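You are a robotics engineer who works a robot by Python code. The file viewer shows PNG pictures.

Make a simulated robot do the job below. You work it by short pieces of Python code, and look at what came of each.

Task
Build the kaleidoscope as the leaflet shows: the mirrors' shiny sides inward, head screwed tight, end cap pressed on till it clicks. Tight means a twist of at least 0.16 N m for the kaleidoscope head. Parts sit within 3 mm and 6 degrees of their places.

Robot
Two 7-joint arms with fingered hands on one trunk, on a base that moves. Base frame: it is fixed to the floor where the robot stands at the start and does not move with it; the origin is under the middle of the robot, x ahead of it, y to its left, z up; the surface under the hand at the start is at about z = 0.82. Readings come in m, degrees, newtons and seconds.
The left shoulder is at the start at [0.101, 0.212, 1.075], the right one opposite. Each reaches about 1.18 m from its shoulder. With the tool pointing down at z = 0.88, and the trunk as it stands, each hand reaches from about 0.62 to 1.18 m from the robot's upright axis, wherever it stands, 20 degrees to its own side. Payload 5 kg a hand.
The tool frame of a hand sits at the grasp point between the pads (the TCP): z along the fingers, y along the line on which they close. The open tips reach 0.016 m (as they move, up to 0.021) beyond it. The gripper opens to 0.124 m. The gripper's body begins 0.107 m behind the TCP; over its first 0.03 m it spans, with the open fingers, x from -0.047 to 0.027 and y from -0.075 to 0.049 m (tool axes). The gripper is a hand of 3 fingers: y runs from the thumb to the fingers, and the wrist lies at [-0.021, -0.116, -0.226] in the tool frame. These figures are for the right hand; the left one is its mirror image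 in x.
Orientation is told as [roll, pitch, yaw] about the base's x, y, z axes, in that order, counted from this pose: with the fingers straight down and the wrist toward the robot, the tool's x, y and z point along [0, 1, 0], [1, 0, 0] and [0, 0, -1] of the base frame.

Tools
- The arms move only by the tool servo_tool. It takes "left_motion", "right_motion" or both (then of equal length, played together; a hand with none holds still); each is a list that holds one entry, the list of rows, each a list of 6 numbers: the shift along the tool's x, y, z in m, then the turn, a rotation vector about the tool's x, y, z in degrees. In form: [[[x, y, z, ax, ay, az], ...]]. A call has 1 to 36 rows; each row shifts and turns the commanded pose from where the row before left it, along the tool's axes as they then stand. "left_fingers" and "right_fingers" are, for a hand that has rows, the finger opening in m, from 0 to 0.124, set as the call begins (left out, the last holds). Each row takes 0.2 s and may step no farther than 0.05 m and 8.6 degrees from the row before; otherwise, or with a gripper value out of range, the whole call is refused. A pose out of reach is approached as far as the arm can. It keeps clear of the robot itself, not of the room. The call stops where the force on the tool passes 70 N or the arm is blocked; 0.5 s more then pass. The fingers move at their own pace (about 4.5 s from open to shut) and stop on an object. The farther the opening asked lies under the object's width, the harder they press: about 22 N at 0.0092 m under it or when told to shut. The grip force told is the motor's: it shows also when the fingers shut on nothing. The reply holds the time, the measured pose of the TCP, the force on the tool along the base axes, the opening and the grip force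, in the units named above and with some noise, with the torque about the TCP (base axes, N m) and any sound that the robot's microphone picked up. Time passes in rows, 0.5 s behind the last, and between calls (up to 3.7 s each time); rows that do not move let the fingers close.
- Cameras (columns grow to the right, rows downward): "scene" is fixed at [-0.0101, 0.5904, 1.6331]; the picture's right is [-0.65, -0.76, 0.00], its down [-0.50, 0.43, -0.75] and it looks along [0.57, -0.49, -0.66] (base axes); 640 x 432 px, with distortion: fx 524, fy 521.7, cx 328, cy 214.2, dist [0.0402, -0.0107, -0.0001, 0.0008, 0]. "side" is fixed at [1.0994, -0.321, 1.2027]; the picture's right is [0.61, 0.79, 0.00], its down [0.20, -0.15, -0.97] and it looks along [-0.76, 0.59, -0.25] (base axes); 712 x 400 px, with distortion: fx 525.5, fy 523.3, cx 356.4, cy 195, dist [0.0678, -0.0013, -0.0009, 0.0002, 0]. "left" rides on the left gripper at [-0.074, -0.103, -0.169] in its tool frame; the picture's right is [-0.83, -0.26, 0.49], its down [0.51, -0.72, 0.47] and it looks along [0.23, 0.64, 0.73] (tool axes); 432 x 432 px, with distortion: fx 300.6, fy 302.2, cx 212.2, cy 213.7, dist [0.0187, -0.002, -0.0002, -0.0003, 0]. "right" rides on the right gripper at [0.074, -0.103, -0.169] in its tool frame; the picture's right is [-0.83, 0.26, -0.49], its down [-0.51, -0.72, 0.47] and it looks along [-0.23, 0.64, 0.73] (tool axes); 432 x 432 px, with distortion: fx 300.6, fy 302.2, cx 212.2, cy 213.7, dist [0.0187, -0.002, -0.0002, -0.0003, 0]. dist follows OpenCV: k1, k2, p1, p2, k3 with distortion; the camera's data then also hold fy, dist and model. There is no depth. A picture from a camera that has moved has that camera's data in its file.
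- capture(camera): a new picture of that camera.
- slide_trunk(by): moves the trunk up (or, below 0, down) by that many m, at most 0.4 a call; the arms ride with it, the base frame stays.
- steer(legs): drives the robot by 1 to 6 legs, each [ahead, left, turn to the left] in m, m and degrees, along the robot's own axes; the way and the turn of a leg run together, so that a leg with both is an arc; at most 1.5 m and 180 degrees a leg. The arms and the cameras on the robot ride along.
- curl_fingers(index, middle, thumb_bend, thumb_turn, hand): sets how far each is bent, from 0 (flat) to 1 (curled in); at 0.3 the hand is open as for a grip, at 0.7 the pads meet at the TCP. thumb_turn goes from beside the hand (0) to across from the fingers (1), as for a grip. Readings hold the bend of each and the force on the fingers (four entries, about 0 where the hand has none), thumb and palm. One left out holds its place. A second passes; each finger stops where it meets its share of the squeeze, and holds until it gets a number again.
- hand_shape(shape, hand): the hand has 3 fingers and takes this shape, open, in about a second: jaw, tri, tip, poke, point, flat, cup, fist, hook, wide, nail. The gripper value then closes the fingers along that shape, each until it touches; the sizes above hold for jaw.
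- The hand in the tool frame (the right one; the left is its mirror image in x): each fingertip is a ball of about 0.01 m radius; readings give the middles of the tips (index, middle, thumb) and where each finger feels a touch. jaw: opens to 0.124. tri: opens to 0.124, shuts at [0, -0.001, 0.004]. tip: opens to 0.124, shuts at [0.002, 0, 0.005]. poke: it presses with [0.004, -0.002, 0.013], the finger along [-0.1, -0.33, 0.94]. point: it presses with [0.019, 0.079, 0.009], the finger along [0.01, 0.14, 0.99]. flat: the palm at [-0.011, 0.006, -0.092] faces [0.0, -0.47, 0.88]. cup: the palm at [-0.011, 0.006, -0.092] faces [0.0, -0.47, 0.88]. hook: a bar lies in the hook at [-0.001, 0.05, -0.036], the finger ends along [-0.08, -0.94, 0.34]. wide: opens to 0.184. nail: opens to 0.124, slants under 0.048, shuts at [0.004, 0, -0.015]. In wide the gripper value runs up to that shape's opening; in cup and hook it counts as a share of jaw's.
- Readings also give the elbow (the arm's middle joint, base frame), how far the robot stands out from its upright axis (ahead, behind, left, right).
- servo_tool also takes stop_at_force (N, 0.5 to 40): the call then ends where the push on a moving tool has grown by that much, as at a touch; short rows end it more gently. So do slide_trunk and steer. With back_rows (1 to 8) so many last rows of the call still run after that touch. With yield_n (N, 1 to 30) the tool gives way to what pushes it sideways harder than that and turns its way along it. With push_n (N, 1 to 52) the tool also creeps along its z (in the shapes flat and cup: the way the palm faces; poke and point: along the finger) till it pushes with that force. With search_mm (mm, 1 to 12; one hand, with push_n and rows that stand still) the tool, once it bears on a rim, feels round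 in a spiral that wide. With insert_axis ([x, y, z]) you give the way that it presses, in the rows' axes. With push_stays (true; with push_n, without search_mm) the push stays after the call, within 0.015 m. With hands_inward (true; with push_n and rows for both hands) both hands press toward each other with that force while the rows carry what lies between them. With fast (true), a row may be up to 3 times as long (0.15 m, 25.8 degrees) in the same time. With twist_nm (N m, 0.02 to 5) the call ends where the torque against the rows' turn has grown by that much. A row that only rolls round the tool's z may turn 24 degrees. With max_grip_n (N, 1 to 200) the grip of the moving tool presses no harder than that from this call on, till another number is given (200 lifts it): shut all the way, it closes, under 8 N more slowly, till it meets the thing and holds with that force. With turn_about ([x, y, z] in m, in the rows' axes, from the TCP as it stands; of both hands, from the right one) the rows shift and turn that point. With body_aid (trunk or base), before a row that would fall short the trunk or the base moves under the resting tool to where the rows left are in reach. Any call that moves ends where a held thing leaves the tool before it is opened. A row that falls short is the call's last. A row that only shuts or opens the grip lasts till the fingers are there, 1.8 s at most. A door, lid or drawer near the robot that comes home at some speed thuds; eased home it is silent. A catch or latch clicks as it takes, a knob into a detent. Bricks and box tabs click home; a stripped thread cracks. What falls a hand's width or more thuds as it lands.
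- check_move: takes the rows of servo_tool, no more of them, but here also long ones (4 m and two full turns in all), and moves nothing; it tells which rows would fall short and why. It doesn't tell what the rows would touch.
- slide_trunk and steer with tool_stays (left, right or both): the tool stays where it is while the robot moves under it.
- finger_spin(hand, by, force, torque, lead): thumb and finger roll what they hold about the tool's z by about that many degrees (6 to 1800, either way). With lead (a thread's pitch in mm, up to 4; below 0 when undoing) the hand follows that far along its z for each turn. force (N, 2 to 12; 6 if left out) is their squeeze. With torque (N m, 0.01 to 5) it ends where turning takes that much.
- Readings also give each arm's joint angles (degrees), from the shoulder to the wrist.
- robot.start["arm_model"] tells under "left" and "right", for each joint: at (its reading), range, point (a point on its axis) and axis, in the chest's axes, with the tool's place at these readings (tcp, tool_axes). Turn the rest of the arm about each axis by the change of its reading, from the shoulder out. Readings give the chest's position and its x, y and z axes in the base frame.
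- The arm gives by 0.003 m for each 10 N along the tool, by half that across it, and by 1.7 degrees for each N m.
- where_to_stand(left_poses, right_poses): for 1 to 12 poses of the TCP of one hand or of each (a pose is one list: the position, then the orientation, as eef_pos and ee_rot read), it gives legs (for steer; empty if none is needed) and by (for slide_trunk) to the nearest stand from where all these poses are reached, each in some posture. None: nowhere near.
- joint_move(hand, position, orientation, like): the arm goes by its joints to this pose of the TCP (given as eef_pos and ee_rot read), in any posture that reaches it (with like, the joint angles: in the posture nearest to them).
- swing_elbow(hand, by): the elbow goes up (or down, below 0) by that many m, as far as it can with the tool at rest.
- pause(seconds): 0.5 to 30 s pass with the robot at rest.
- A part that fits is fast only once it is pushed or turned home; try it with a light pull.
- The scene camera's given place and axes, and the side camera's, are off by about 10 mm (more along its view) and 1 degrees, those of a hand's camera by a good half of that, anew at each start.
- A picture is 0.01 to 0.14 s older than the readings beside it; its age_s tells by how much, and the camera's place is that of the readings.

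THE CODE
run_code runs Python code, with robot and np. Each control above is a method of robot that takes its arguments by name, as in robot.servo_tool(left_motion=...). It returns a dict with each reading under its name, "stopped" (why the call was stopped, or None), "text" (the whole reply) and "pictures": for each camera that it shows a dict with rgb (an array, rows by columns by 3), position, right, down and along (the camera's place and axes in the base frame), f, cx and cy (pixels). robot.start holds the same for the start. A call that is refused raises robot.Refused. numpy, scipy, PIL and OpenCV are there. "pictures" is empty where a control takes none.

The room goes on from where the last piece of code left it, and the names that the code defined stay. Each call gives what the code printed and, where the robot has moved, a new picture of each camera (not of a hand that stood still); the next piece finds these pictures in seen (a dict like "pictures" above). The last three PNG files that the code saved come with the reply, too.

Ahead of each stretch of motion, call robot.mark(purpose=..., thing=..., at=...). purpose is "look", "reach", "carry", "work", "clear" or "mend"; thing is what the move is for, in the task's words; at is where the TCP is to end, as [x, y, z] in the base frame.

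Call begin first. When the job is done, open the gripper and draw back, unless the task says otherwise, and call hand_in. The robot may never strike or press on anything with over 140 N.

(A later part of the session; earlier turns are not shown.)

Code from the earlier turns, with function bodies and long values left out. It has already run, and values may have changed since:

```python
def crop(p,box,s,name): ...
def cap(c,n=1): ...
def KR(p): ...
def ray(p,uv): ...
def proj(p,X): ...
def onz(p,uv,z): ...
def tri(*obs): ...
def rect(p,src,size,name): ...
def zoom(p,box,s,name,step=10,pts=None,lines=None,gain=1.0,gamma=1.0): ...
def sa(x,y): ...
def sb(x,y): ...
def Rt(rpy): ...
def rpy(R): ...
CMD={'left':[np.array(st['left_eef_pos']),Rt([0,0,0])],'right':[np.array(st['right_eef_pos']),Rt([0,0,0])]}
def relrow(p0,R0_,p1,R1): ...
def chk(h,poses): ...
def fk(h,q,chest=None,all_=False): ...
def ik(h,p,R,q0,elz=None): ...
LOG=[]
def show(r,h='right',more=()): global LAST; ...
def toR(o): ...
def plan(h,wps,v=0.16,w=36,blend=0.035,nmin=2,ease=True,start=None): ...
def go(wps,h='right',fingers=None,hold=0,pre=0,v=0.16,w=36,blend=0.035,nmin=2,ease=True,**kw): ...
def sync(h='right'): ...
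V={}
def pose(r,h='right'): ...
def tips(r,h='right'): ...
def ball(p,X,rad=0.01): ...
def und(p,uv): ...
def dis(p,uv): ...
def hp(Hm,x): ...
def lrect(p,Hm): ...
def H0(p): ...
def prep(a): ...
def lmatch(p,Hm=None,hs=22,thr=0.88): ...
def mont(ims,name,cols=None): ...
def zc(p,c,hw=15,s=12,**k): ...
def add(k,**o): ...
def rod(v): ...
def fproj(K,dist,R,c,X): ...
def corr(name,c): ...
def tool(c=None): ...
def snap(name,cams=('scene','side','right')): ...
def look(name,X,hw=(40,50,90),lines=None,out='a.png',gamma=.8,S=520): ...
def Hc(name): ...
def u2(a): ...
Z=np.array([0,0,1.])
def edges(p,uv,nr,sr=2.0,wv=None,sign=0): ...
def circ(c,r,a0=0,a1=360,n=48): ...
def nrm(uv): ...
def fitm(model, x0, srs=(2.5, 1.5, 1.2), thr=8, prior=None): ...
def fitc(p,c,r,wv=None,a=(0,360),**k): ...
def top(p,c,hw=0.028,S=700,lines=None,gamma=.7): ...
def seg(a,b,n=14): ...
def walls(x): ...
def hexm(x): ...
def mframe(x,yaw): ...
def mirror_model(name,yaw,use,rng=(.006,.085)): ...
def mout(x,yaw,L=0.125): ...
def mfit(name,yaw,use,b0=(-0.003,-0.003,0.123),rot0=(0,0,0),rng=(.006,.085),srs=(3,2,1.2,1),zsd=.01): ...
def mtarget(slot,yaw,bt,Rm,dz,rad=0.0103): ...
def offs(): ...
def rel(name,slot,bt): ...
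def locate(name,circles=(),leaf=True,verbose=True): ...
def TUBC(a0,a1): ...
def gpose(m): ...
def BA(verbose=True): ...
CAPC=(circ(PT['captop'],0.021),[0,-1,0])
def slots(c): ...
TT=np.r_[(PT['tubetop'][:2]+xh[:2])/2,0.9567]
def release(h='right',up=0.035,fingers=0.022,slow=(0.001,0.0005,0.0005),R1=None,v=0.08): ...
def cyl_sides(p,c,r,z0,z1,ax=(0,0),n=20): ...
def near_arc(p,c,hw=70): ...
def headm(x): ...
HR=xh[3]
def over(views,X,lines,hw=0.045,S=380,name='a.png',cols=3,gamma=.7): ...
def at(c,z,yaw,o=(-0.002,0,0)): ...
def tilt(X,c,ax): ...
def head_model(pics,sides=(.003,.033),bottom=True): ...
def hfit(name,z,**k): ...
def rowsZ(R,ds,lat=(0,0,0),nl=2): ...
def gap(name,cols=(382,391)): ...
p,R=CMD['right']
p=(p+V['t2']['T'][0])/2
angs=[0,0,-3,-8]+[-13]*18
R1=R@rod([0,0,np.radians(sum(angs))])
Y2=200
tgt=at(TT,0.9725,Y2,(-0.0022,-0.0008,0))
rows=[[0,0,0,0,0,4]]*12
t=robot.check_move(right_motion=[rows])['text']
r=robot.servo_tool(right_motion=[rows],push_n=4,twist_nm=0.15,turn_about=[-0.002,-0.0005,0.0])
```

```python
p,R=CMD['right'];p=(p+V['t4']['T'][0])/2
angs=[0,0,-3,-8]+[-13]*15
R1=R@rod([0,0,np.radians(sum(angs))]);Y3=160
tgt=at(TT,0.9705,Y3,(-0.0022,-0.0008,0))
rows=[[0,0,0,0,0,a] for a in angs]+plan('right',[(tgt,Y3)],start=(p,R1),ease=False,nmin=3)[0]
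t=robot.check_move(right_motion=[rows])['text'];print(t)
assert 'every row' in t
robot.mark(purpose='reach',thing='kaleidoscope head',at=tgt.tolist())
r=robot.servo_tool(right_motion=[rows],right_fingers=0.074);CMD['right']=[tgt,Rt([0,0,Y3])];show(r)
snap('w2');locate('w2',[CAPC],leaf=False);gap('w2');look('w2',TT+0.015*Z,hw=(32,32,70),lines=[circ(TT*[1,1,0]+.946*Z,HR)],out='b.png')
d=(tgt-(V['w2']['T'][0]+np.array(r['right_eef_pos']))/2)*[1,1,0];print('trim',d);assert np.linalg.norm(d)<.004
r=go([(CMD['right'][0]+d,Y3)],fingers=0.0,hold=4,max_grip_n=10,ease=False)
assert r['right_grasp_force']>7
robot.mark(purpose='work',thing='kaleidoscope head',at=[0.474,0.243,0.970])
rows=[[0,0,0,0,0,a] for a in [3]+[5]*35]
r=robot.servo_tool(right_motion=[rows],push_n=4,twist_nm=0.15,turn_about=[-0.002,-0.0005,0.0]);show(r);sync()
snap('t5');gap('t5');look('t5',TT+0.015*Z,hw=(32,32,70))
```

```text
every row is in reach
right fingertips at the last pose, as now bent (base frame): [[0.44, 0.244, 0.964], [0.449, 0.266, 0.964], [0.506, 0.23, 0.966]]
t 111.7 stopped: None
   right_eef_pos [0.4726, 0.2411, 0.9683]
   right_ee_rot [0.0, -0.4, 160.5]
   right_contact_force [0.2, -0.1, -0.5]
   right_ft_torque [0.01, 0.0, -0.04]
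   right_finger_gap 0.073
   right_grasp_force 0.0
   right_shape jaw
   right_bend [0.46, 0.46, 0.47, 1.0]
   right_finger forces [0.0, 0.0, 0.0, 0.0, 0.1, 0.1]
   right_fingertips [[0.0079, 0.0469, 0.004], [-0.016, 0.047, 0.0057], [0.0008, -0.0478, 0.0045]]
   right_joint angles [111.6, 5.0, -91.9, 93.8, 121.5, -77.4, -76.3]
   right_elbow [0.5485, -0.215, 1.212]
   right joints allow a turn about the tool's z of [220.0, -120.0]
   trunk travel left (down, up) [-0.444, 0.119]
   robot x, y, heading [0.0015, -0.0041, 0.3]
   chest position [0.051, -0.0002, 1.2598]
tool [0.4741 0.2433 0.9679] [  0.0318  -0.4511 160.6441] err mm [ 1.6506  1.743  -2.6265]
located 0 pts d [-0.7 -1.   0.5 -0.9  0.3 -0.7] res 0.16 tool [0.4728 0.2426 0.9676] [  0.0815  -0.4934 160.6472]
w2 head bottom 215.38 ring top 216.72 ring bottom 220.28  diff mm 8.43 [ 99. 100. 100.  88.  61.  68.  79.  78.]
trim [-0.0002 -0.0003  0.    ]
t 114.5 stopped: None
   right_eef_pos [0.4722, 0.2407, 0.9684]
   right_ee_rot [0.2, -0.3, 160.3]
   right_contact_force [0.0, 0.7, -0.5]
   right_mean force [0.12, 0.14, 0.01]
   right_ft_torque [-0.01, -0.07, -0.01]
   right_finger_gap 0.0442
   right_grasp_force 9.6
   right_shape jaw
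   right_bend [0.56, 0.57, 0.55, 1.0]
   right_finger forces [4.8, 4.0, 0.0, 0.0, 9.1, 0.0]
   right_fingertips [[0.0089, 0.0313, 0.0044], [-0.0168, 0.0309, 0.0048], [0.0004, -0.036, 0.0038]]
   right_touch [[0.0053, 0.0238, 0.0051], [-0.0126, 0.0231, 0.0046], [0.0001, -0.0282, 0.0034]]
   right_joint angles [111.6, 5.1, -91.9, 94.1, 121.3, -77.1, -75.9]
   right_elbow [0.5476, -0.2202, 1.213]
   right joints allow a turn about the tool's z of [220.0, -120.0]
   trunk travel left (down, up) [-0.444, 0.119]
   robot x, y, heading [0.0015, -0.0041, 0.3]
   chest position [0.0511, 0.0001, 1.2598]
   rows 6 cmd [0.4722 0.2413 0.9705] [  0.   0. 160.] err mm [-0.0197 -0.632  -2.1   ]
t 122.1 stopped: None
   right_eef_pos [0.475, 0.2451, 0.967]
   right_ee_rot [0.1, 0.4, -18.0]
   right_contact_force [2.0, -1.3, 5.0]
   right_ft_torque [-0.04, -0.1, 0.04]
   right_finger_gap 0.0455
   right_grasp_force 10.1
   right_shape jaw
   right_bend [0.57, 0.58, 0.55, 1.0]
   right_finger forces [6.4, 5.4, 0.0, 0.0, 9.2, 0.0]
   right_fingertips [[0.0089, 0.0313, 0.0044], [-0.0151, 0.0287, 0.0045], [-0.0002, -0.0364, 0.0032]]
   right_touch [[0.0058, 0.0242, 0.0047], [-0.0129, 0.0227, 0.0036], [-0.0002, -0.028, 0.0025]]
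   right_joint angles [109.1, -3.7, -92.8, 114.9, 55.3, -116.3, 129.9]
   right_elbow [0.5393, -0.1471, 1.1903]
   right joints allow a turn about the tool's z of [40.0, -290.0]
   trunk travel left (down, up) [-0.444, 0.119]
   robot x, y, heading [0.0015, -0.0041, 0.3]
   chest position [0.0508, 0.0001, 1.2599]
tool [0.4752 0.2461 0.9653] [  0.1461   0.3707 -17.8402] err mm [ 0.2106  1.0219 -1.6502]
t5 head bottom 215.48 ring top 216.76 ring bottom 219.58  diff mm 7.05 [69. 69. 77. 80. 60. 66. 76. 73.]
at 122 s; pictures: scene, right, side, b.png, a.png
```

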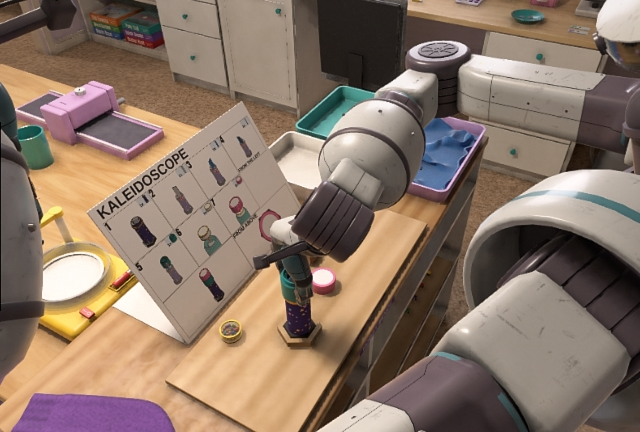

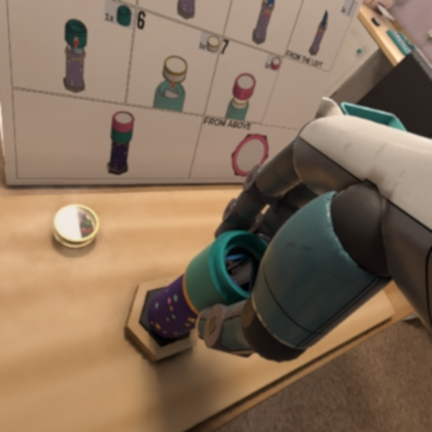

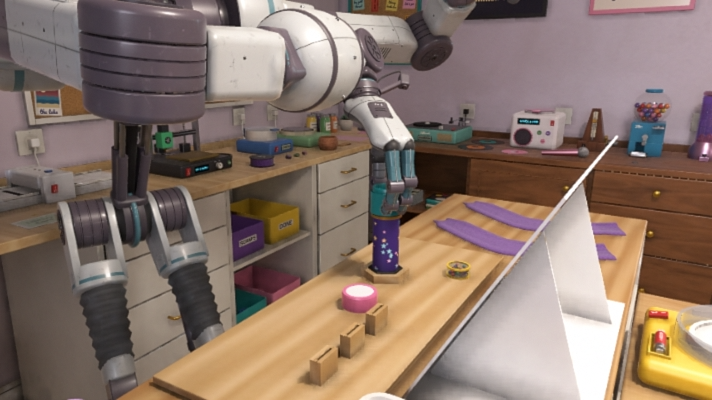

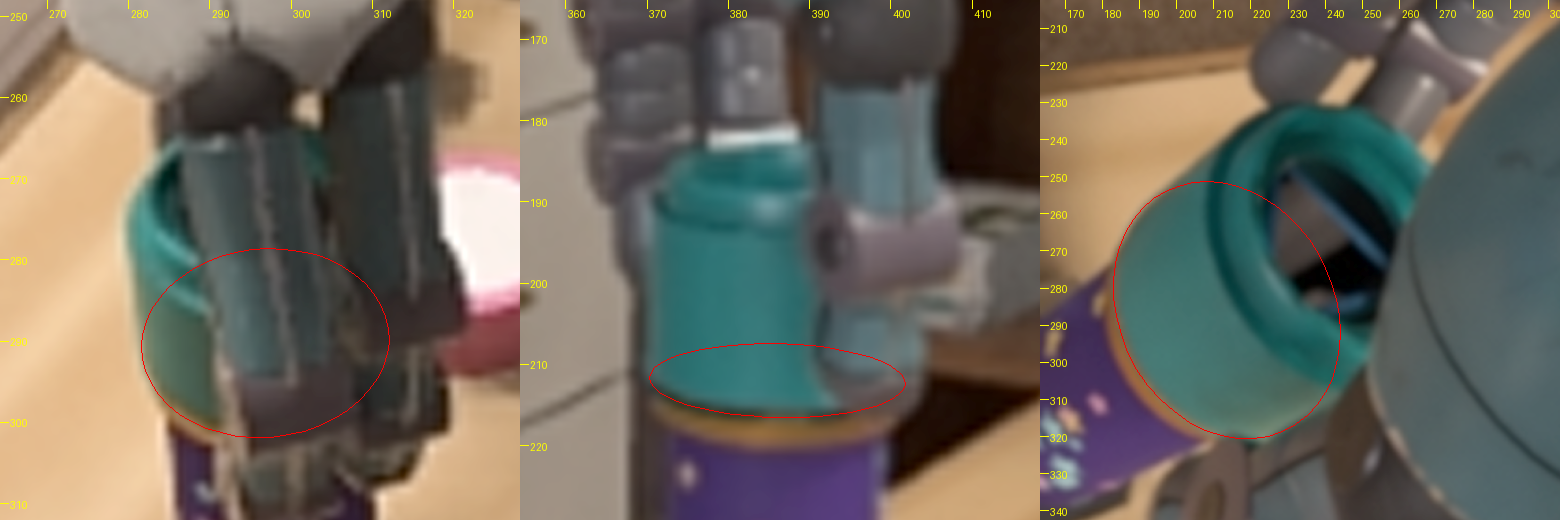

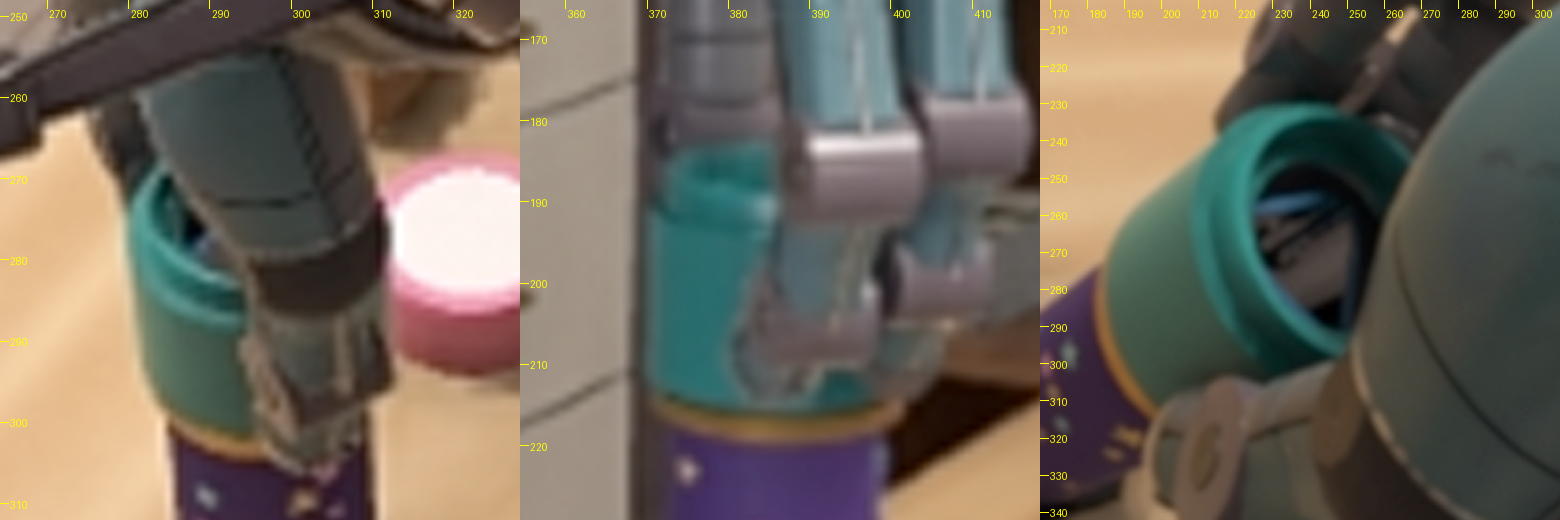

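```python
rows=[[0,0,0,0,0,3]]*14
r=robot.servo_tool(right_motion=[rows],push_n=4,twist_nm=0.18,turn_about=[-0.002,-0.0005,0.0]);show(r);sync()
snap('t6');gap('t6');look('t6',TT+0.015*Z,hw=(32,32,70))
mont([zc(V[n]['side'],(386,202),24,8) for n in ('t2','t4','t6')],'b.png')
```

```text
t 125.4 stopped: None
   right_eef_pos [0.4752, 0.2436, 0.9659]
   right_ee_rot [-0.1, 0.4, -59.6]
   right_contact_force [1.3, -0.7, 2.6]
   right_ft_torque [-0.07, 0.0, 0.03]
   right_finger_gap 0.0455
   right_grasp_force 9.4
   right_shape jaw
   right_bend [0.57, 0.58, 0.55, 1.0]
   right_finger forces [6.2, 4.9, 0.1, 0.0, 9.5, 0.1]
   right_fingertips [[0.0089, 0.0313, 0.0044], [-0.0151, 0.0287, 0.0045], [0.0012, -0.0354, 0.0031]]
   right_touch [[0.0062, 0.0239, 0.0053], [-0.0133, 0.0227, 0.004], [0.0004, -0.0279, 0.0022]]
   right_joint angles [119.3, -11.1, -99.0, 101.5, 85.9, -116.3, 171.1]
   right_elbow [0.5318, -0.0828, 1.2701]
   right joints allow a turn about the tool's z of [0.0, -150.0]
   trunk travel left (down, up) [-0.444, 0.119]
   robot x, y, heading [0.0015, -0.0041, 0.3]
   chest position [0.0513, 0.0006, 1.2585]
tool [0.475  0.2448 0.9657] [ -0.1809   0.355  -59.6812] err mm [-0.2486  1.2395 -0.1985]
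t6 head bottom 215.40 ring top 216.68 ring bottom 219.52  diff mm 7.09 [69. 67. 68. 69. 59. 71. 79. 74.]
at 125 s; pictures: scene, right, side, a.png, b.png
```

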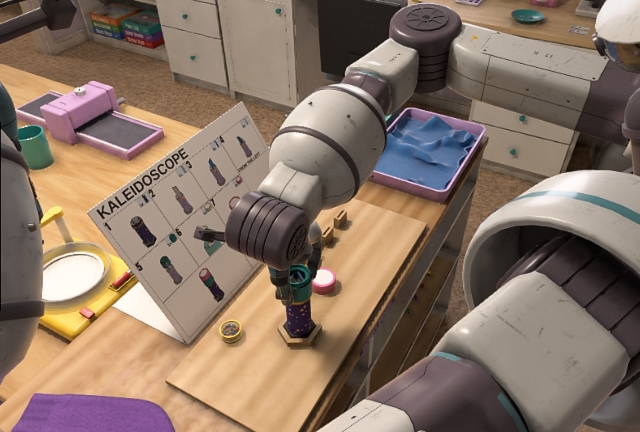

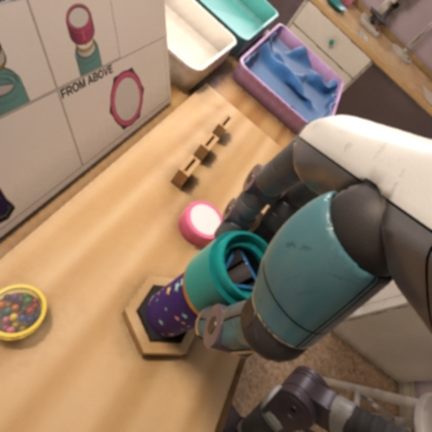

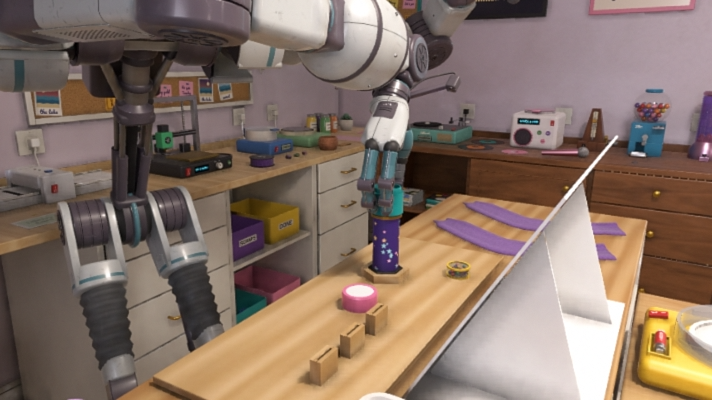

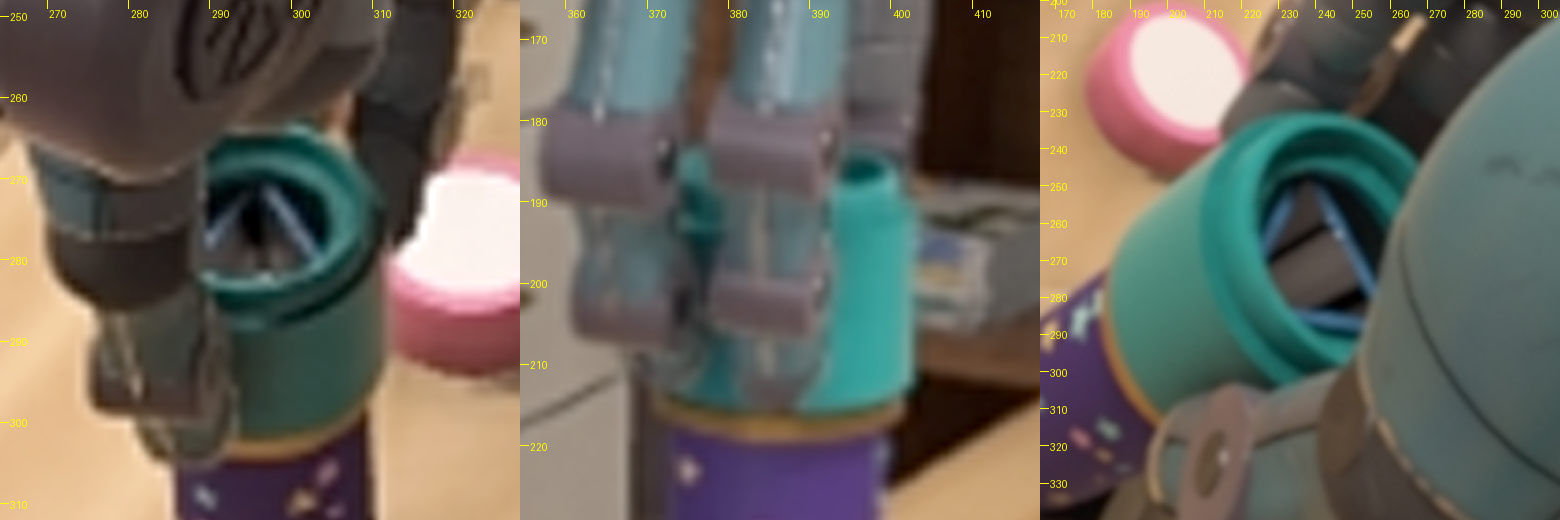

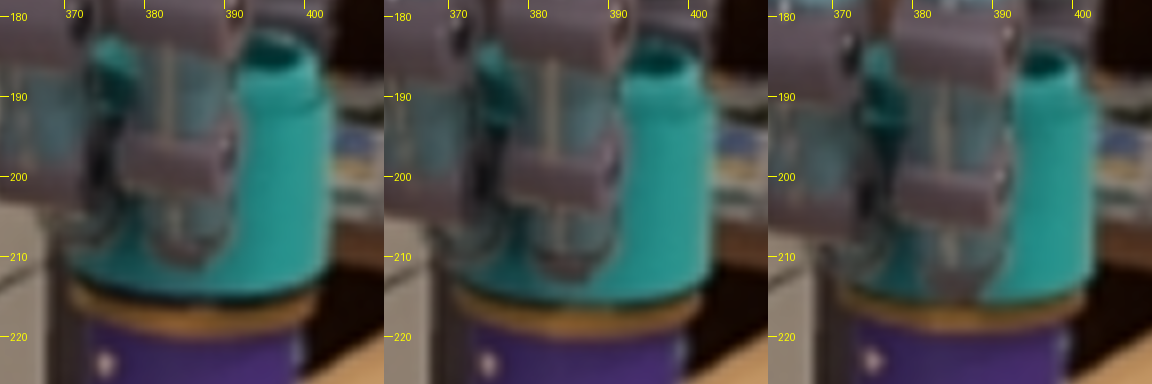

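```python
print(LOG[-1]['text'])
keys=set()
for l in LOG:
    for line in l['text'].split('\n'):
        k=line.split(':')[0]
        if k not in keys: keys.add(k); 
        if not k.startswith(('left','right_','t','robot','stands','chest','right joints')): print(l['t'],line)
def hz(name):
    pics=[corr(name,'scene'),corr(name,'side')]
    def m(x):
        c=np.array(x[:3]);o=[]
        p=pics[0];a=near_arc(p,c,0)[0]
        o.append((p,circ(c,.0228,a+130,a+190,16),None))
        o.append((p,circ(c-.0075*Z,.0245,a-15,a+50,16),None))
        p=pics[1];a=near_arc(p,c,0)[0]
        o.append((p,circ(c,.0228,a+100,a+150,16),None))
        return o
    x,e,n=fitm(m,[*TT[:2],.9895],srs=(2,1.2,1));print(name,(x-TT)*1000,e,n)
for n in ('t2','t4','t6'):hz(n)
mont([zoom(V[n]['right'],(160,225,270,335),4.7,None,gamma=.7) for n in ('t2','t4','t6')],'a.png')
```

```text
t: 125.4
left_eef_pos: [0.5325, 0.5569, 1.3062]
left_ee_rot: [-0.1, 0.0, 0.0]
left_contact_force: [-0.1, -0.3, -0.2]
left_ft_torque: [-0.01, 0.01, 0.05]
left_finger_gap: 0.1236
left_grasp_force: 0.0
left_shape: jaw
left_bend: [0.3, 0.3, 0.3, 0.97]
left_finger forces: [0.1, 0.1, 0.1, 0.0, 0.1, 0.0]
left_fingertips: [[-0.0094, 0.0704, 0.0043], [0.0156, 0.0708, 0.0045], [-0.0008, -0.0717, 0.0021]]
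left_joint angles: [41.4, 85.3, 27.2, 111.4, 87.8, -96.4, 19.3]
left_elbow: [0.1044, 0.6905, 1.2348]
right_eef_pos: [0.4752, 0.2436, 0.9659]
right_ee_rot: [-0.1, 0.4, -59.6]
right_contact_force: [1.3, -0.7, 2.6]
right_ft_torque: [-0.07, 0.0, 0.03]
right_finger_gap: 0.0455
right_grasp_force: 9.4
right_shape: jaw
right_bend: [0.57, 0.58, 0.55, 1.0]
right_finger forces: [6.2, 4.9, 0.1, 0.0, 9.5, 0.1]
right_fingertips: [[0.0089, 0.0313, 0.0044], [-0.0151, 0.0287, 0.0045], [0.0012, -0.0354, 0.0031]]
right_touch: [[0.0062, 0.0239, 0.0053], [-0.0133, 0.0227, 0.004], [0.0004, -0.0279, 0.0022]]
right_joint angles: [119.3, -11.1, -99.0, 101.5, 85.9, -116.3, 171.1]
right_elbow: [0.5318, -0.0828, 1.2701]
right joints allow a turn about the tool's z of: [0.0, -150.0]
trunk travel left (down, up): [-0.444, 0.119]
robot x, y, heading: [0.0015, -0.0041, 0.3]
stands out: [0.629, 0.26, 0.767, 0.289]
chest position: [0.0513, 0.0006, 1.2585]
chest axes: [[0.8968, 0.0, -0.4424], [0.0, 1.0, 0.0002], [0.4424, -0.0002, 0.8968]]
76.7 stopped in row 15 (right hand): the force on the tool changed by as much as was asked; the commanded pose now lies on the row's line, as far along as the tool got
t2 [ 2.9797 -1.7382 29.9773] 0.15 42
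t4 [-1.9574  1.7745 35.4738] 0.07 41
t6 [-2.5421  1.5007 32.3969] 0.13 43
at 125 s; pictures: a.png
```

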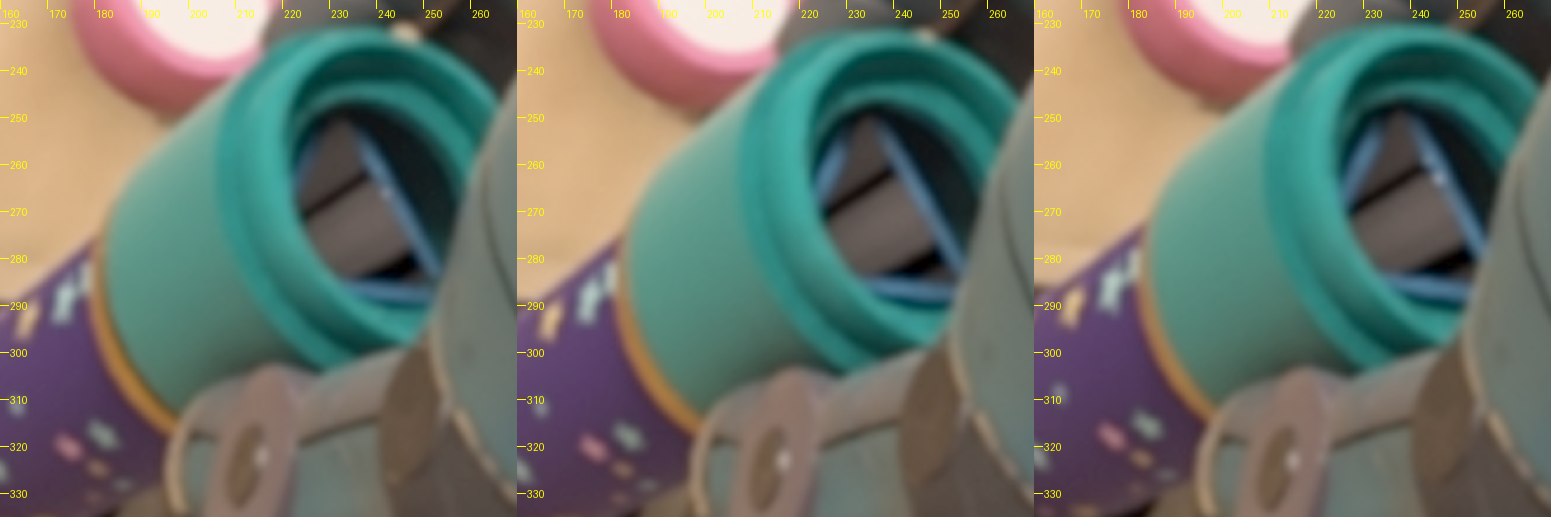

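```python
p,R=CMD['right'];p=(p+V['t6']['T'][0])/2
angs=[0,0,-3,-8]+[-13]*15
R1=R@rod([0,0,np.radians(sum(angs))]);Y3=160
tgt=at(TT,0.9705,Y3,(-0.0022,-0.0008,0))
rows=[[0,0,0,0,0,a] for a in angs]+plan('right',[(tgt,Y3)],start=(p,R1),ease=False,nmin=3)[0]
t=robot.check_move(right_motion=[rows])['text'];print(t)
assert 'every row' in t
robot.mark(purpose='reach',thing='kaleidoscope head',at=tgt.tolist())
r=robot.servo_tool(right_motion=[rows],right_fingers=0.074);CMD['right']=[tgt,Rt([0,0,Y3])];show(r)
snap('w3');locate('w3',[CAPC],leaf=False);gap('w3');look('w3',TT+0.015*Z,hw=(32,32,70),lines=[circ(TT*[1,1,0]+.946*Z,HR)],out='b.png')
d=(tgt-(V['w3']['T'][0]+np.array(r['right_eef_pos']))/2)*[1,1,0];print('trim',d);assert np.linalg.norm(d)<.004
r=go([(CMD['right'][0]+d,Y3)],fingers=0.0,hold=4,max_grip_n=10,ease=False)
assert r['right_grasp_force']>7
robot.mark(purpose='work',thing='kaleidoscope head',at=[0.474,0.243,0.968])
rows=[[0,0,0,0,0,a] for a in [3]+[5]*35]
r=robot.servo_tool(right_motion=[rows],push_n=4,twist_nm=0.15,turn_about=[-0.002,-0.0005,0.0]);show(r);sync()
snap('t7');gap('t7');look('t7',TT+0.015*Z,hw=(32,32,70))
```

```text
every row is in reach
right fingertips at the last pose, as now bent (base frame): [[0.441, 0.243, 0.965], [0.451, 0.266, 0.966], [0.506, 0.227, 0.967]]
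t 131.9 stopped: None
   right_eef_pos [0.4731, 0.2412, 0.9703]
   right_ee_rot [0.2, -0.2, 159.8]
   right_contact_force [0.8, 1.0, 0.3]
   right_ft_torque [0.03, 0.03, 0.0]
   right_finger_gap 0.073
   right_grasp_force 0.0
   right_shape jaw
   right_bend [0.46, 0.46, 0.47, 0.99]
   right_finger forces [0.0, 0.0, 0.0, 0.0, 0.0, 0.0]
   right_fingertips [[0.0082, 0.0471, 0.0052], [-0.0152, 0.0473, 0.0046], [-0.0006, -0.0482, 0.0044]]
   right_joint angles [111.8, 5.1, -91.9, 94.2, 121.2, -77.0, -75.4]
   right_elbow [0.5473, -0.2178, 1.2102]
   right joints allow a turn about the tool's z of [220.0, -120.0]
   trunk travel left (down, up) [-0.444, 0.119]
   robot x, y, heading [0.0015, -0.0041, 0.3]
   chest position [0.0507, -0.0001, 1.2601]
tool [0.4734 0.2435 0.9702] [  0.2426  -0.1672 159.8613] err mm [ 0.9545  1.8662 -0.3121]
located 0 pts d [-1.2  0.2  0.5 -0.1  0.5 -0.3] res 0.2 tool [0.4732 0.2426 0.9691] [  0.2768  -0.159  159.863 ]
w3 head bottom 215.62 ring top 216.88 ring bottom 220.28  diff mm 8.02 [102. 104. 105. 102.  86.  78.  79.  77.]
trim [-0.0007 -0.0003  0.    ]
t 134.4 stopped: None
   right_eef_pos [0.4724, 0.2397, 0.97]
   right_ee_rot [0.2, -0.1, 159.8]
   right_contact_force [1.3, 0.1, -0.1]
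   right_mean force [1.09, -0.03, 0.25]
   right_ft_torque [0.02, 0.0, 0.01]
   right_finger_gap 0.0455
   right_grasp_force 9.8
   right_shape jaw
   right_bend [0.56, 0.57, 0.55, 1.0]
   right_finger forces [5.9, 2.9, 0.1, 0.0, 10.0, 0.1]
   right_fingertips [[0.0084, 0.0309, 0.0048], [-0.0158, 0.0316, 0.0043], [-0.0006, -0.0363, 0.0036]]
   right_touch [[0.0062, 0.0252, 0.0045], [-0.0141, 0.0222, 0.0042], [0.0003, -0.0271, 0.004]]
   right_joint angles [111.8, 5.2, -91.9, 94.4, 121.1, -76.9, -75.2]
   right_elbow [0.5473, -0.2178, 1.2102]
   right joints allow a turn about the tool's z of [220.0, -120.0]
   trunk travel left (down, up) [-0.444, 0.119]
   robot x, y, heading [0.0015, -0.0041, 0.3]
   chest position [0.0506, -0.0003, 1.2601]
   rows 6 cmd [0.4718 0.2413 0.9705] [  0.   0. 160.] err mm [ 0.6415 -1.5884 -0.5   ]
t 142.1 stopped: None
   right_eef_pos [0.4741, 0.245, 0.9686]
   right_ee_rot [-0.1, -0.1, -18.3]
   right_contact_force [1.0, 0.4, 3.1]
   right_ft_torque [0.01, -0.02, 0.06]
   right_finger_gap 0.0434
   right_grasp_force 9.8
   right_shape jaw
   right_bend [0.55, 0.56, 0.55, 1.0]
   right_finger forces [7.7, 3.5, 0.0, 0.1, 9.7, 0.1]
   right_fingertips [[0.0084, 0.0312, 0.0054], [-0.0151, 0.03, 0.0055], [0.0011, -0.0351, 0.0034]]
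   right_touch [[0.0062, 0.0262, 0.0051], [-0.0127, 0.0238, 0.004], [0.0009, -0.0268, 0.0041]]
   right_joint angles [110.1, -4.0, -93.4, 114.9, 56.2, -116.3, 130.9]
   right_elbow [0.5418, -0.1404, 1.2005]
   right joints allow a turn about the tool's z of [40.0, -290.0]
   trunk travel left (down, up) [-0.444, 0.119]
   robot x, y, heading [0.0015, -0.0041, 0.3]
   chest position [0.0502, -0.0001, 1.26]
tool [0.4739 0.2456 0.9688] [ -0.0933  -0.2227 -18.271 ] err mm [-0.2078  0.6439  0.2219]
t7 head bottom 211.56 ring top 216.56 ring bottom 220.24  diff mm 14.93 [68. 71. 87. 93. 94. 91. 85. 82.]
at 142 s; pictures: scene, right, side, b.png, a.png
```

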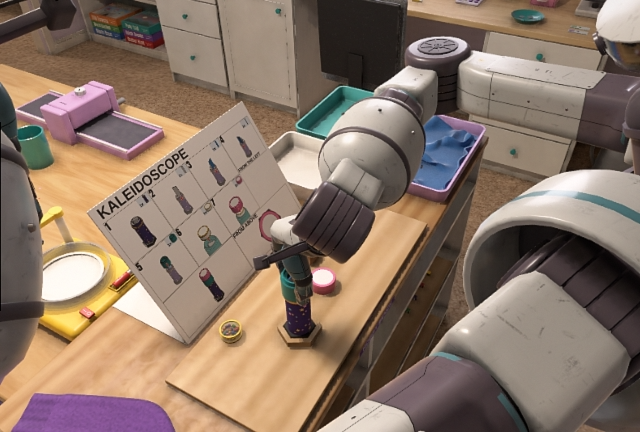

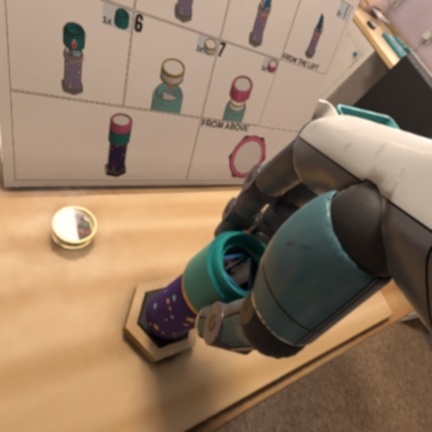

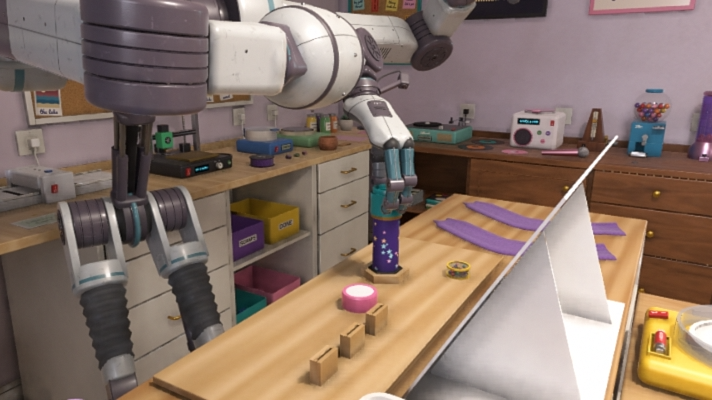

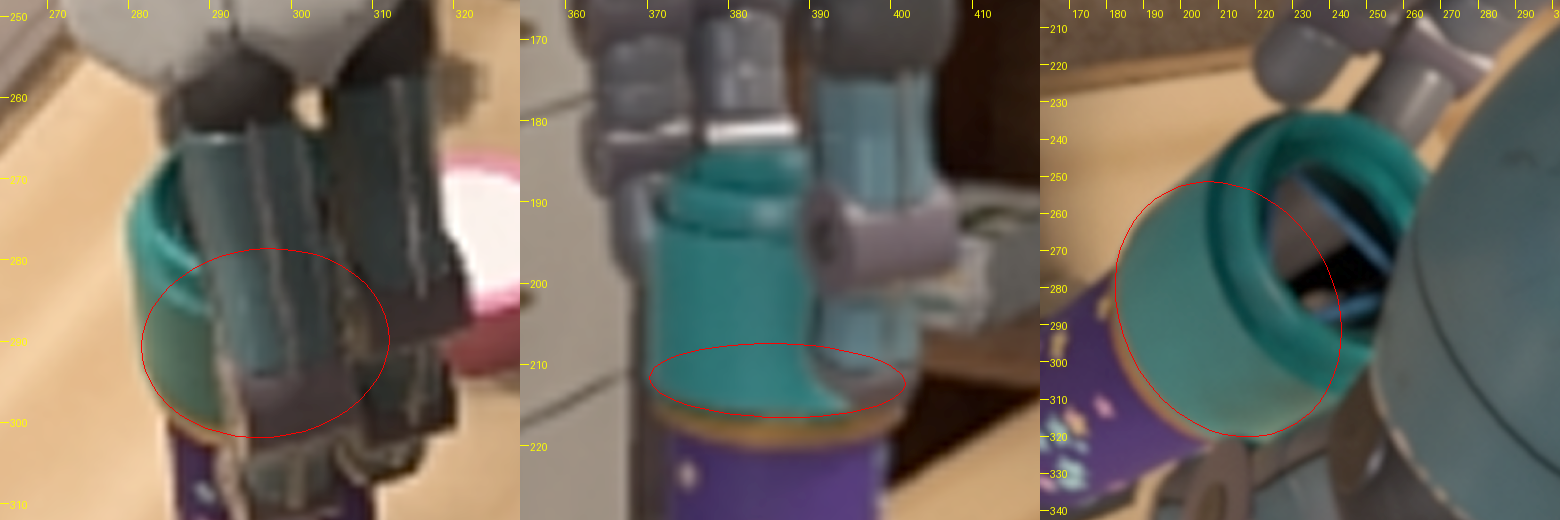

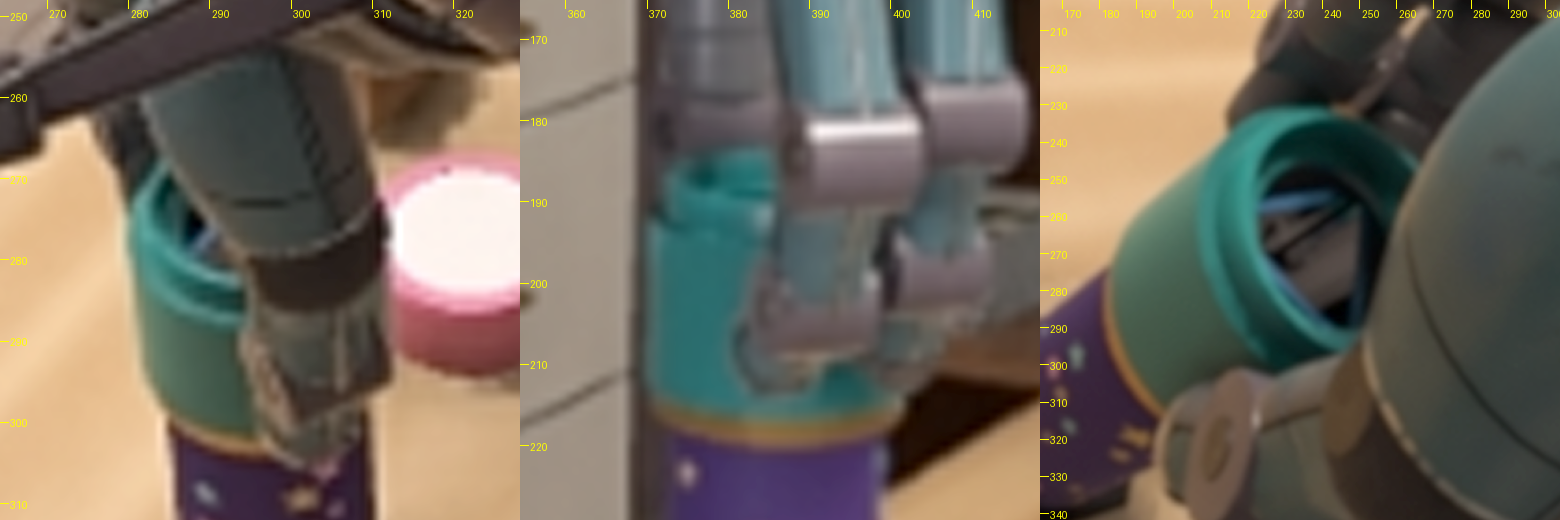

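```python
rows=[[0,0,0,0,0,2.5]]*16
r=robot.servo_tool(right_motion=[rows],push_n=4,twist_nm=0.18,turn_about=[-0.002,-0.0005,0.0]);show(r);sync()
snap('t8');look('t8',TT+0.015*Z,hw=(32,32,70))
mont([zoom(V[n]['right'],(160,225,270,335),4.7,None,gamma=.7) for n in ('t4','t6','t8')],'b.png')
```

```text
t 145.7 stopped: None
   right_eef_pos [0.4756, 0.2433, 0.9678]
   right_ee_rot [-0.3, 0.0, -58.4]
   right_contact_force [1.1, -0.2, 3.8]
   right_ft_torque [0.04, 0.0, 0.02]
   right_finger_gap 0.0439
   right_grasp_force 10.1
   right_shape jaw
   right_bend [0.56, 0.56, 0.55, 1.0]
   right_finger forces [7.0, 3.5, 0.0, 0.0, 10.0, 0.0]
   right_fingertips [[0.0084, 0.0312, 0.0054], [-0.0152, 0.0314, 0.0054], [0.0003, -0.0346, 0.0039]]
   right_touch [[0.0063, 0.0248, 0.0055], [-0.0132, 0.0243, 0.0048], [0.0015, -0.0271, 0.0044]]
   right_joint angles [119.5, -11.2, -99.2, 101.7, 85.3, -116.3, 169.9]
   right_elbow [0.5324, -0.0832, 1.2719]
   right joints allow a turn about the tool's z of [0.0, -140.0]
   trunk travel left (down, up) [-0.444, 0.119]
   robot x, y, heading [0.0015, -0.0041, 0.3]
   chest position [0.0506, -0.0003, 1.26]
tool [0.4744 0.2437 0.9677] [ -0.3356  -0.0386 -58.2836] err mm [-1.1588  0.4263 -0.0932]
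at 146 s; pictures: scene, right, side, a.png, b.png
```

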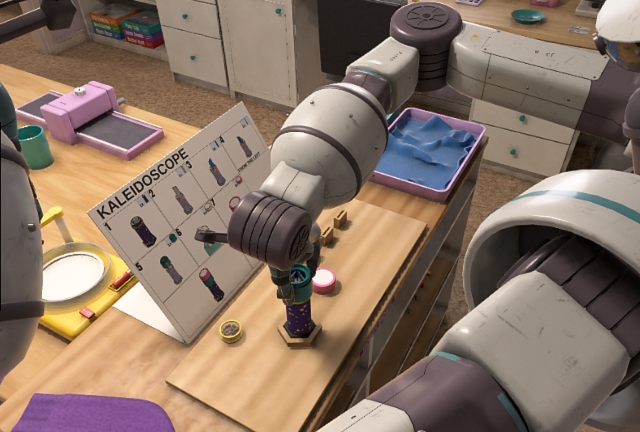

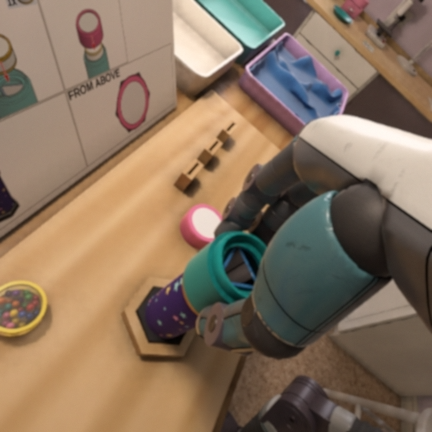

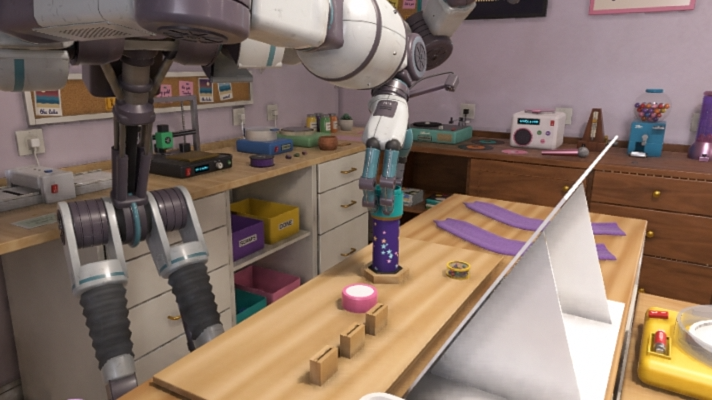

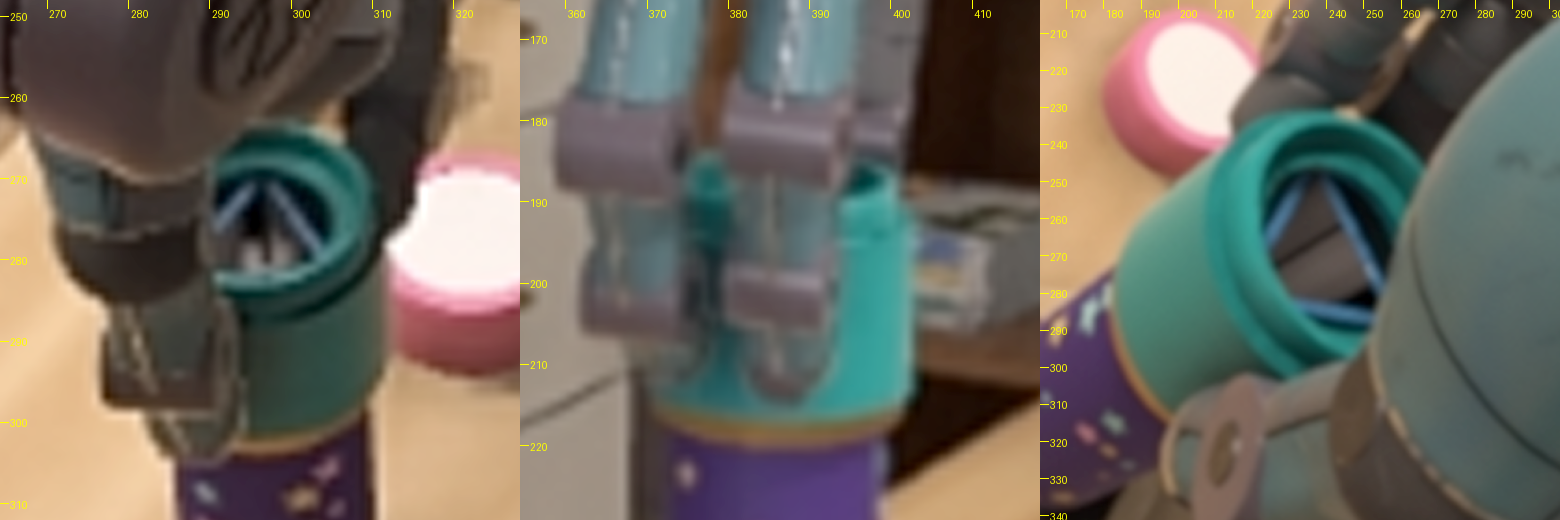

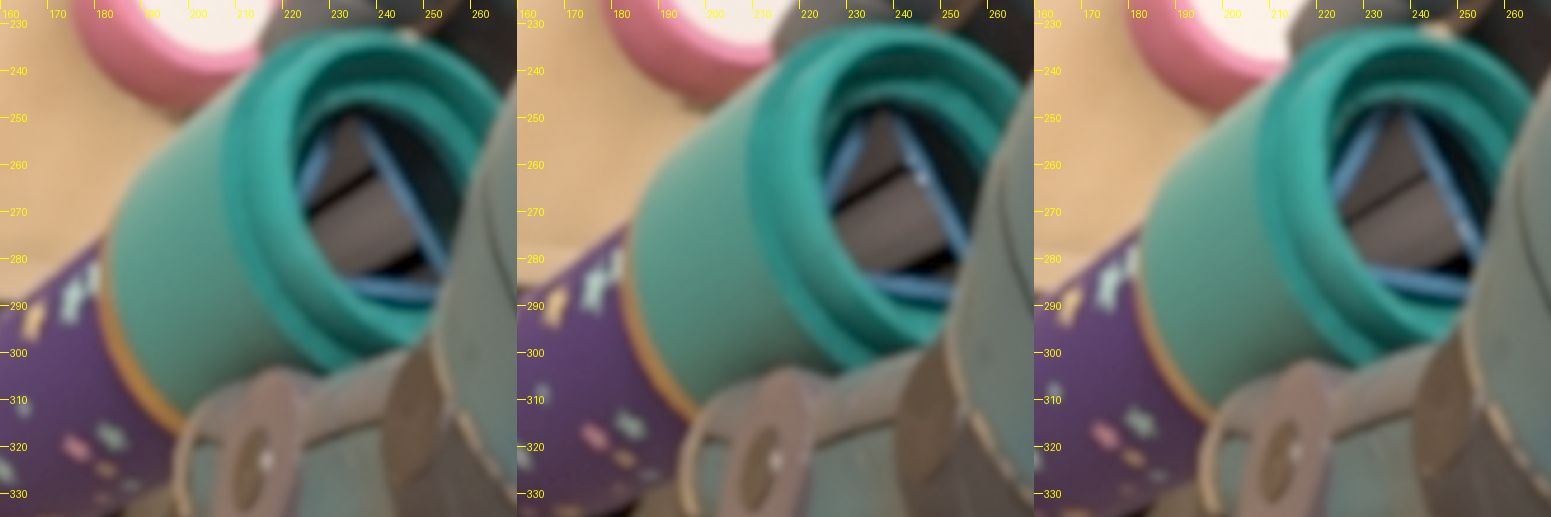

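```python
p,R=CMD['right'];p=(p+V['t8']['T'][0])/2
angs=[0,0,-3,-8]+[-13]*17
R1=R@rod([0,0,np.radians(sum(angs))]);Y3=188
tgt=at(TT,0.9695,Y3,(-0.0022,-0.0008,0))
rows=[[0,0,0,0,0,a] for a in angs]+plan('right',[(tgt,Y3)],start=(p,R1),ease=False,nmin=3)[0]
t=robot.check_move(right_motion=[rows])['text'];print(t)
assert 'every row' in t
robot.mark(purpose='reach',thing='kaleidoscope head',at=tgt.tolist())
r=robot.servo_tool(right_motion=[rows],right_fingers=0.074);CMD['right']=[tgt,Rt([0,0,Y3])];show(r)
snap('w4');locate('w4',[CAPC],leaf=False);gap('w4');look('w4',TT+0.015*Z,hw=(32,32,70),lines=[circ(TT*[1,1,0]+.946*Z,HR)],out='b.png')
d=(tgt-(V['w4']['T'][0]+np.array(r['right_eef_pos']))/2)*[1,1,0];print('trim',d);assert np.linalg.norm(d)<.004
r=go([(CMD['right'][0]+d,Y3)],fingers=0.0,hold=4,max_grip_n=10,ease=False)
assert r['right_grasp_force']>7
robot.mark(purpose='work',thing='kaleidoscope head',at=[0.474,0.243,0.968])
rows=[[0,0,0,0,0,a] for a in [3]+[5]*35]
r=robot.servo_tool(right_motion=[rows],push_n=4,twist_nm=0.15,turn_about=[-0.002,-0.0005,0.0]);show(r);sync()
snap('t9');look('t9',TT+0.015*Z,hw=(32,32,70))
```

```text
every row is in reach
right fingertips at the last pose, as now bent (base frame): [[0.443, 0.227, 0.964], [0.441, 0.252, 0.964], [0.508, 0.245, 0.965]]
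t 152.0 stopped: None
   right_eef_pos [0.474, 0.2394, 0.9685]
   right_ee_rot [-0.2, 0.0, -171.9]
   right_contact_force [-0.3, 0.2, 0.1]
   right_ft_torque [0.01, -0.01, -0.02]
   right_finger_gap 0.0761
   right_grasp_force 0.1
   right_shape jaw
   right_bend [0.46, 0.46, 0.45, 1.0]
   right_finger forces [0.1, 0.1, 0.0, 0.0, 0.0, 0.0]
   right_fingertips [[0.0086, 0.0472, 0.0044], [-0.0151, 0.0468, 0.0052], [-0.0001, -0.0484, 0.0042]]
   right_joint angles [111.8, -1.4, -92.1, 87.8, 122.3, -93.3, -98.3]
   right_elbow [0.5444, -0.1608, 1.211]
   right joints allow a turn about the tool's z of [260.0, -90.0]
   trunk travel left (down, up) [-0.444, 0.119]
   robot x, y, heading [0.0015, -0.004, 0.3]
   chest position [0.0506, -0.0002, 1.2601]
tool [0.4742 0.2399 0.9684] [  -0.1553   -0.1085 -171.9149] err mm [ 0.7207 -1.1772 -1.1032]
located 0 pts d [ 0.7  0.9  0.9  0.6 -1.   0.6] res 0.19 tool [0.4739 0.2414 0.9678] [  -0.2287   -0.1015 -171.9306]
w4 head bottom 216.58 ring top 216.40 ring bottom 220.30  diff mm 6.40 [115. 115. 115. 113. 109.  99.  85.  78.]
trim [-0.0005  0.0007  0.    ]
t 154.7 stopped: None
   right_eef_pos [0.4732, 0.2407, 0.9687]
   right_ee_rot [-0.2, -0.1, -172.0]
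   right_contact_force [-0.1, -0.5, 0.1]
   right_mean force [-0.96, -0.07, 0.0]
   right_ft_torque [-0.05, 0.06, 0.05]
   right_finger_gap 0.0441
   right_grasp_force 9.9
   right_shape jaw
   right_bend [0.56, 0.57, 0.55, 1.0]
   right_finger forces [5.4, 4.3, 0.0, 0.0, 9.6, 0.1]
   right_fingertips [[0.0088, 0.0306, 0.0048], [-0.016, 0.0285, 0.005], [0.0, -0.0371, 0.0031]]
   right_touch [[0.0061, 0.0239, 0.0052], [-0.0135, 0.0215, 0.0052], [0.0013, -0.0288, 0.0029]]
   right_joint angles [111.7, -1.6, -92.1, 87.6, 122.4, -93.4, -98.2]
   right_elbow [0.5436, -0.1621, 1.2139]
   right joints allow a turn about the tool's z of [260.0, -90.0]
   trunk travel left (down, up) [-0.444, 0.119]
   robot x, y, heading [0.0015, -0.0041, 0.3]
   chest position [0.0516, 0.0001, 1.2595]
   rows 6 cmd [0.473  0.2418 0.9695] [   0.    0. -172.] err mm [ 0.2024 -1.0787 -0.8   ]
t 159.1 stopped: stopped in row 19 (right hand): the torque grew by the amount asked; the commanded pose is now the measured one
   right_eef_pos [0.4705, 0.2438, 0.9684]
   right_ee_rot [0.1, 0.1, 102.0]
   right_contact_force [0.1, 0.7, 1.8]
   right_ft_torque [-0.01, 0.02, 0.15]
   right_finger_gap 0.0434
   right_grasp_force 10.2
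   right_shape jaw
   right_bend [0.57, 0.58, 0.54, 1.0]
   right_finger forces [6.2, 4.7, 0.1, 0.0, 10.3, 0.1]
   right_fingertips [[0.0088, 0.0306, 0.0048], [-0.0156, 0.0292, 0.0047], [0.0002, -0.0383, 0.0037]]
   right_touch [[0.0056, 0.0228, 0.0047], [-0.0126, 0.0211, 0.0048], [0.0006, -0.0298, 0.0037]]
   right_joint angles [115.4, 15.4, -96.5, 112.9, 90.3, -47.4, -5.8]
   right_elbow [0.5405, -0.303, 1.2389]
   right joints allow a turn about the tool's z of [160.0, -170.0]
   trunk travel left (down, up) [-0.445, 0.119]
   robot x, y, heading [0.0015, -0.0041, 0.3]
   chest position [0.0521, 0.0003, 1.2594]
   stopped in row 19 (right hand) the torque grew by the amount asked; the commanded pose is now the measured one
tool [0.4726 0.2456 0.9671] [  0.1537   0.086  101.961 ] err mm [ 2.092   1.8023 -1.2526]
at 159 s; pictures: scene, right, side, b.png, a.png
```

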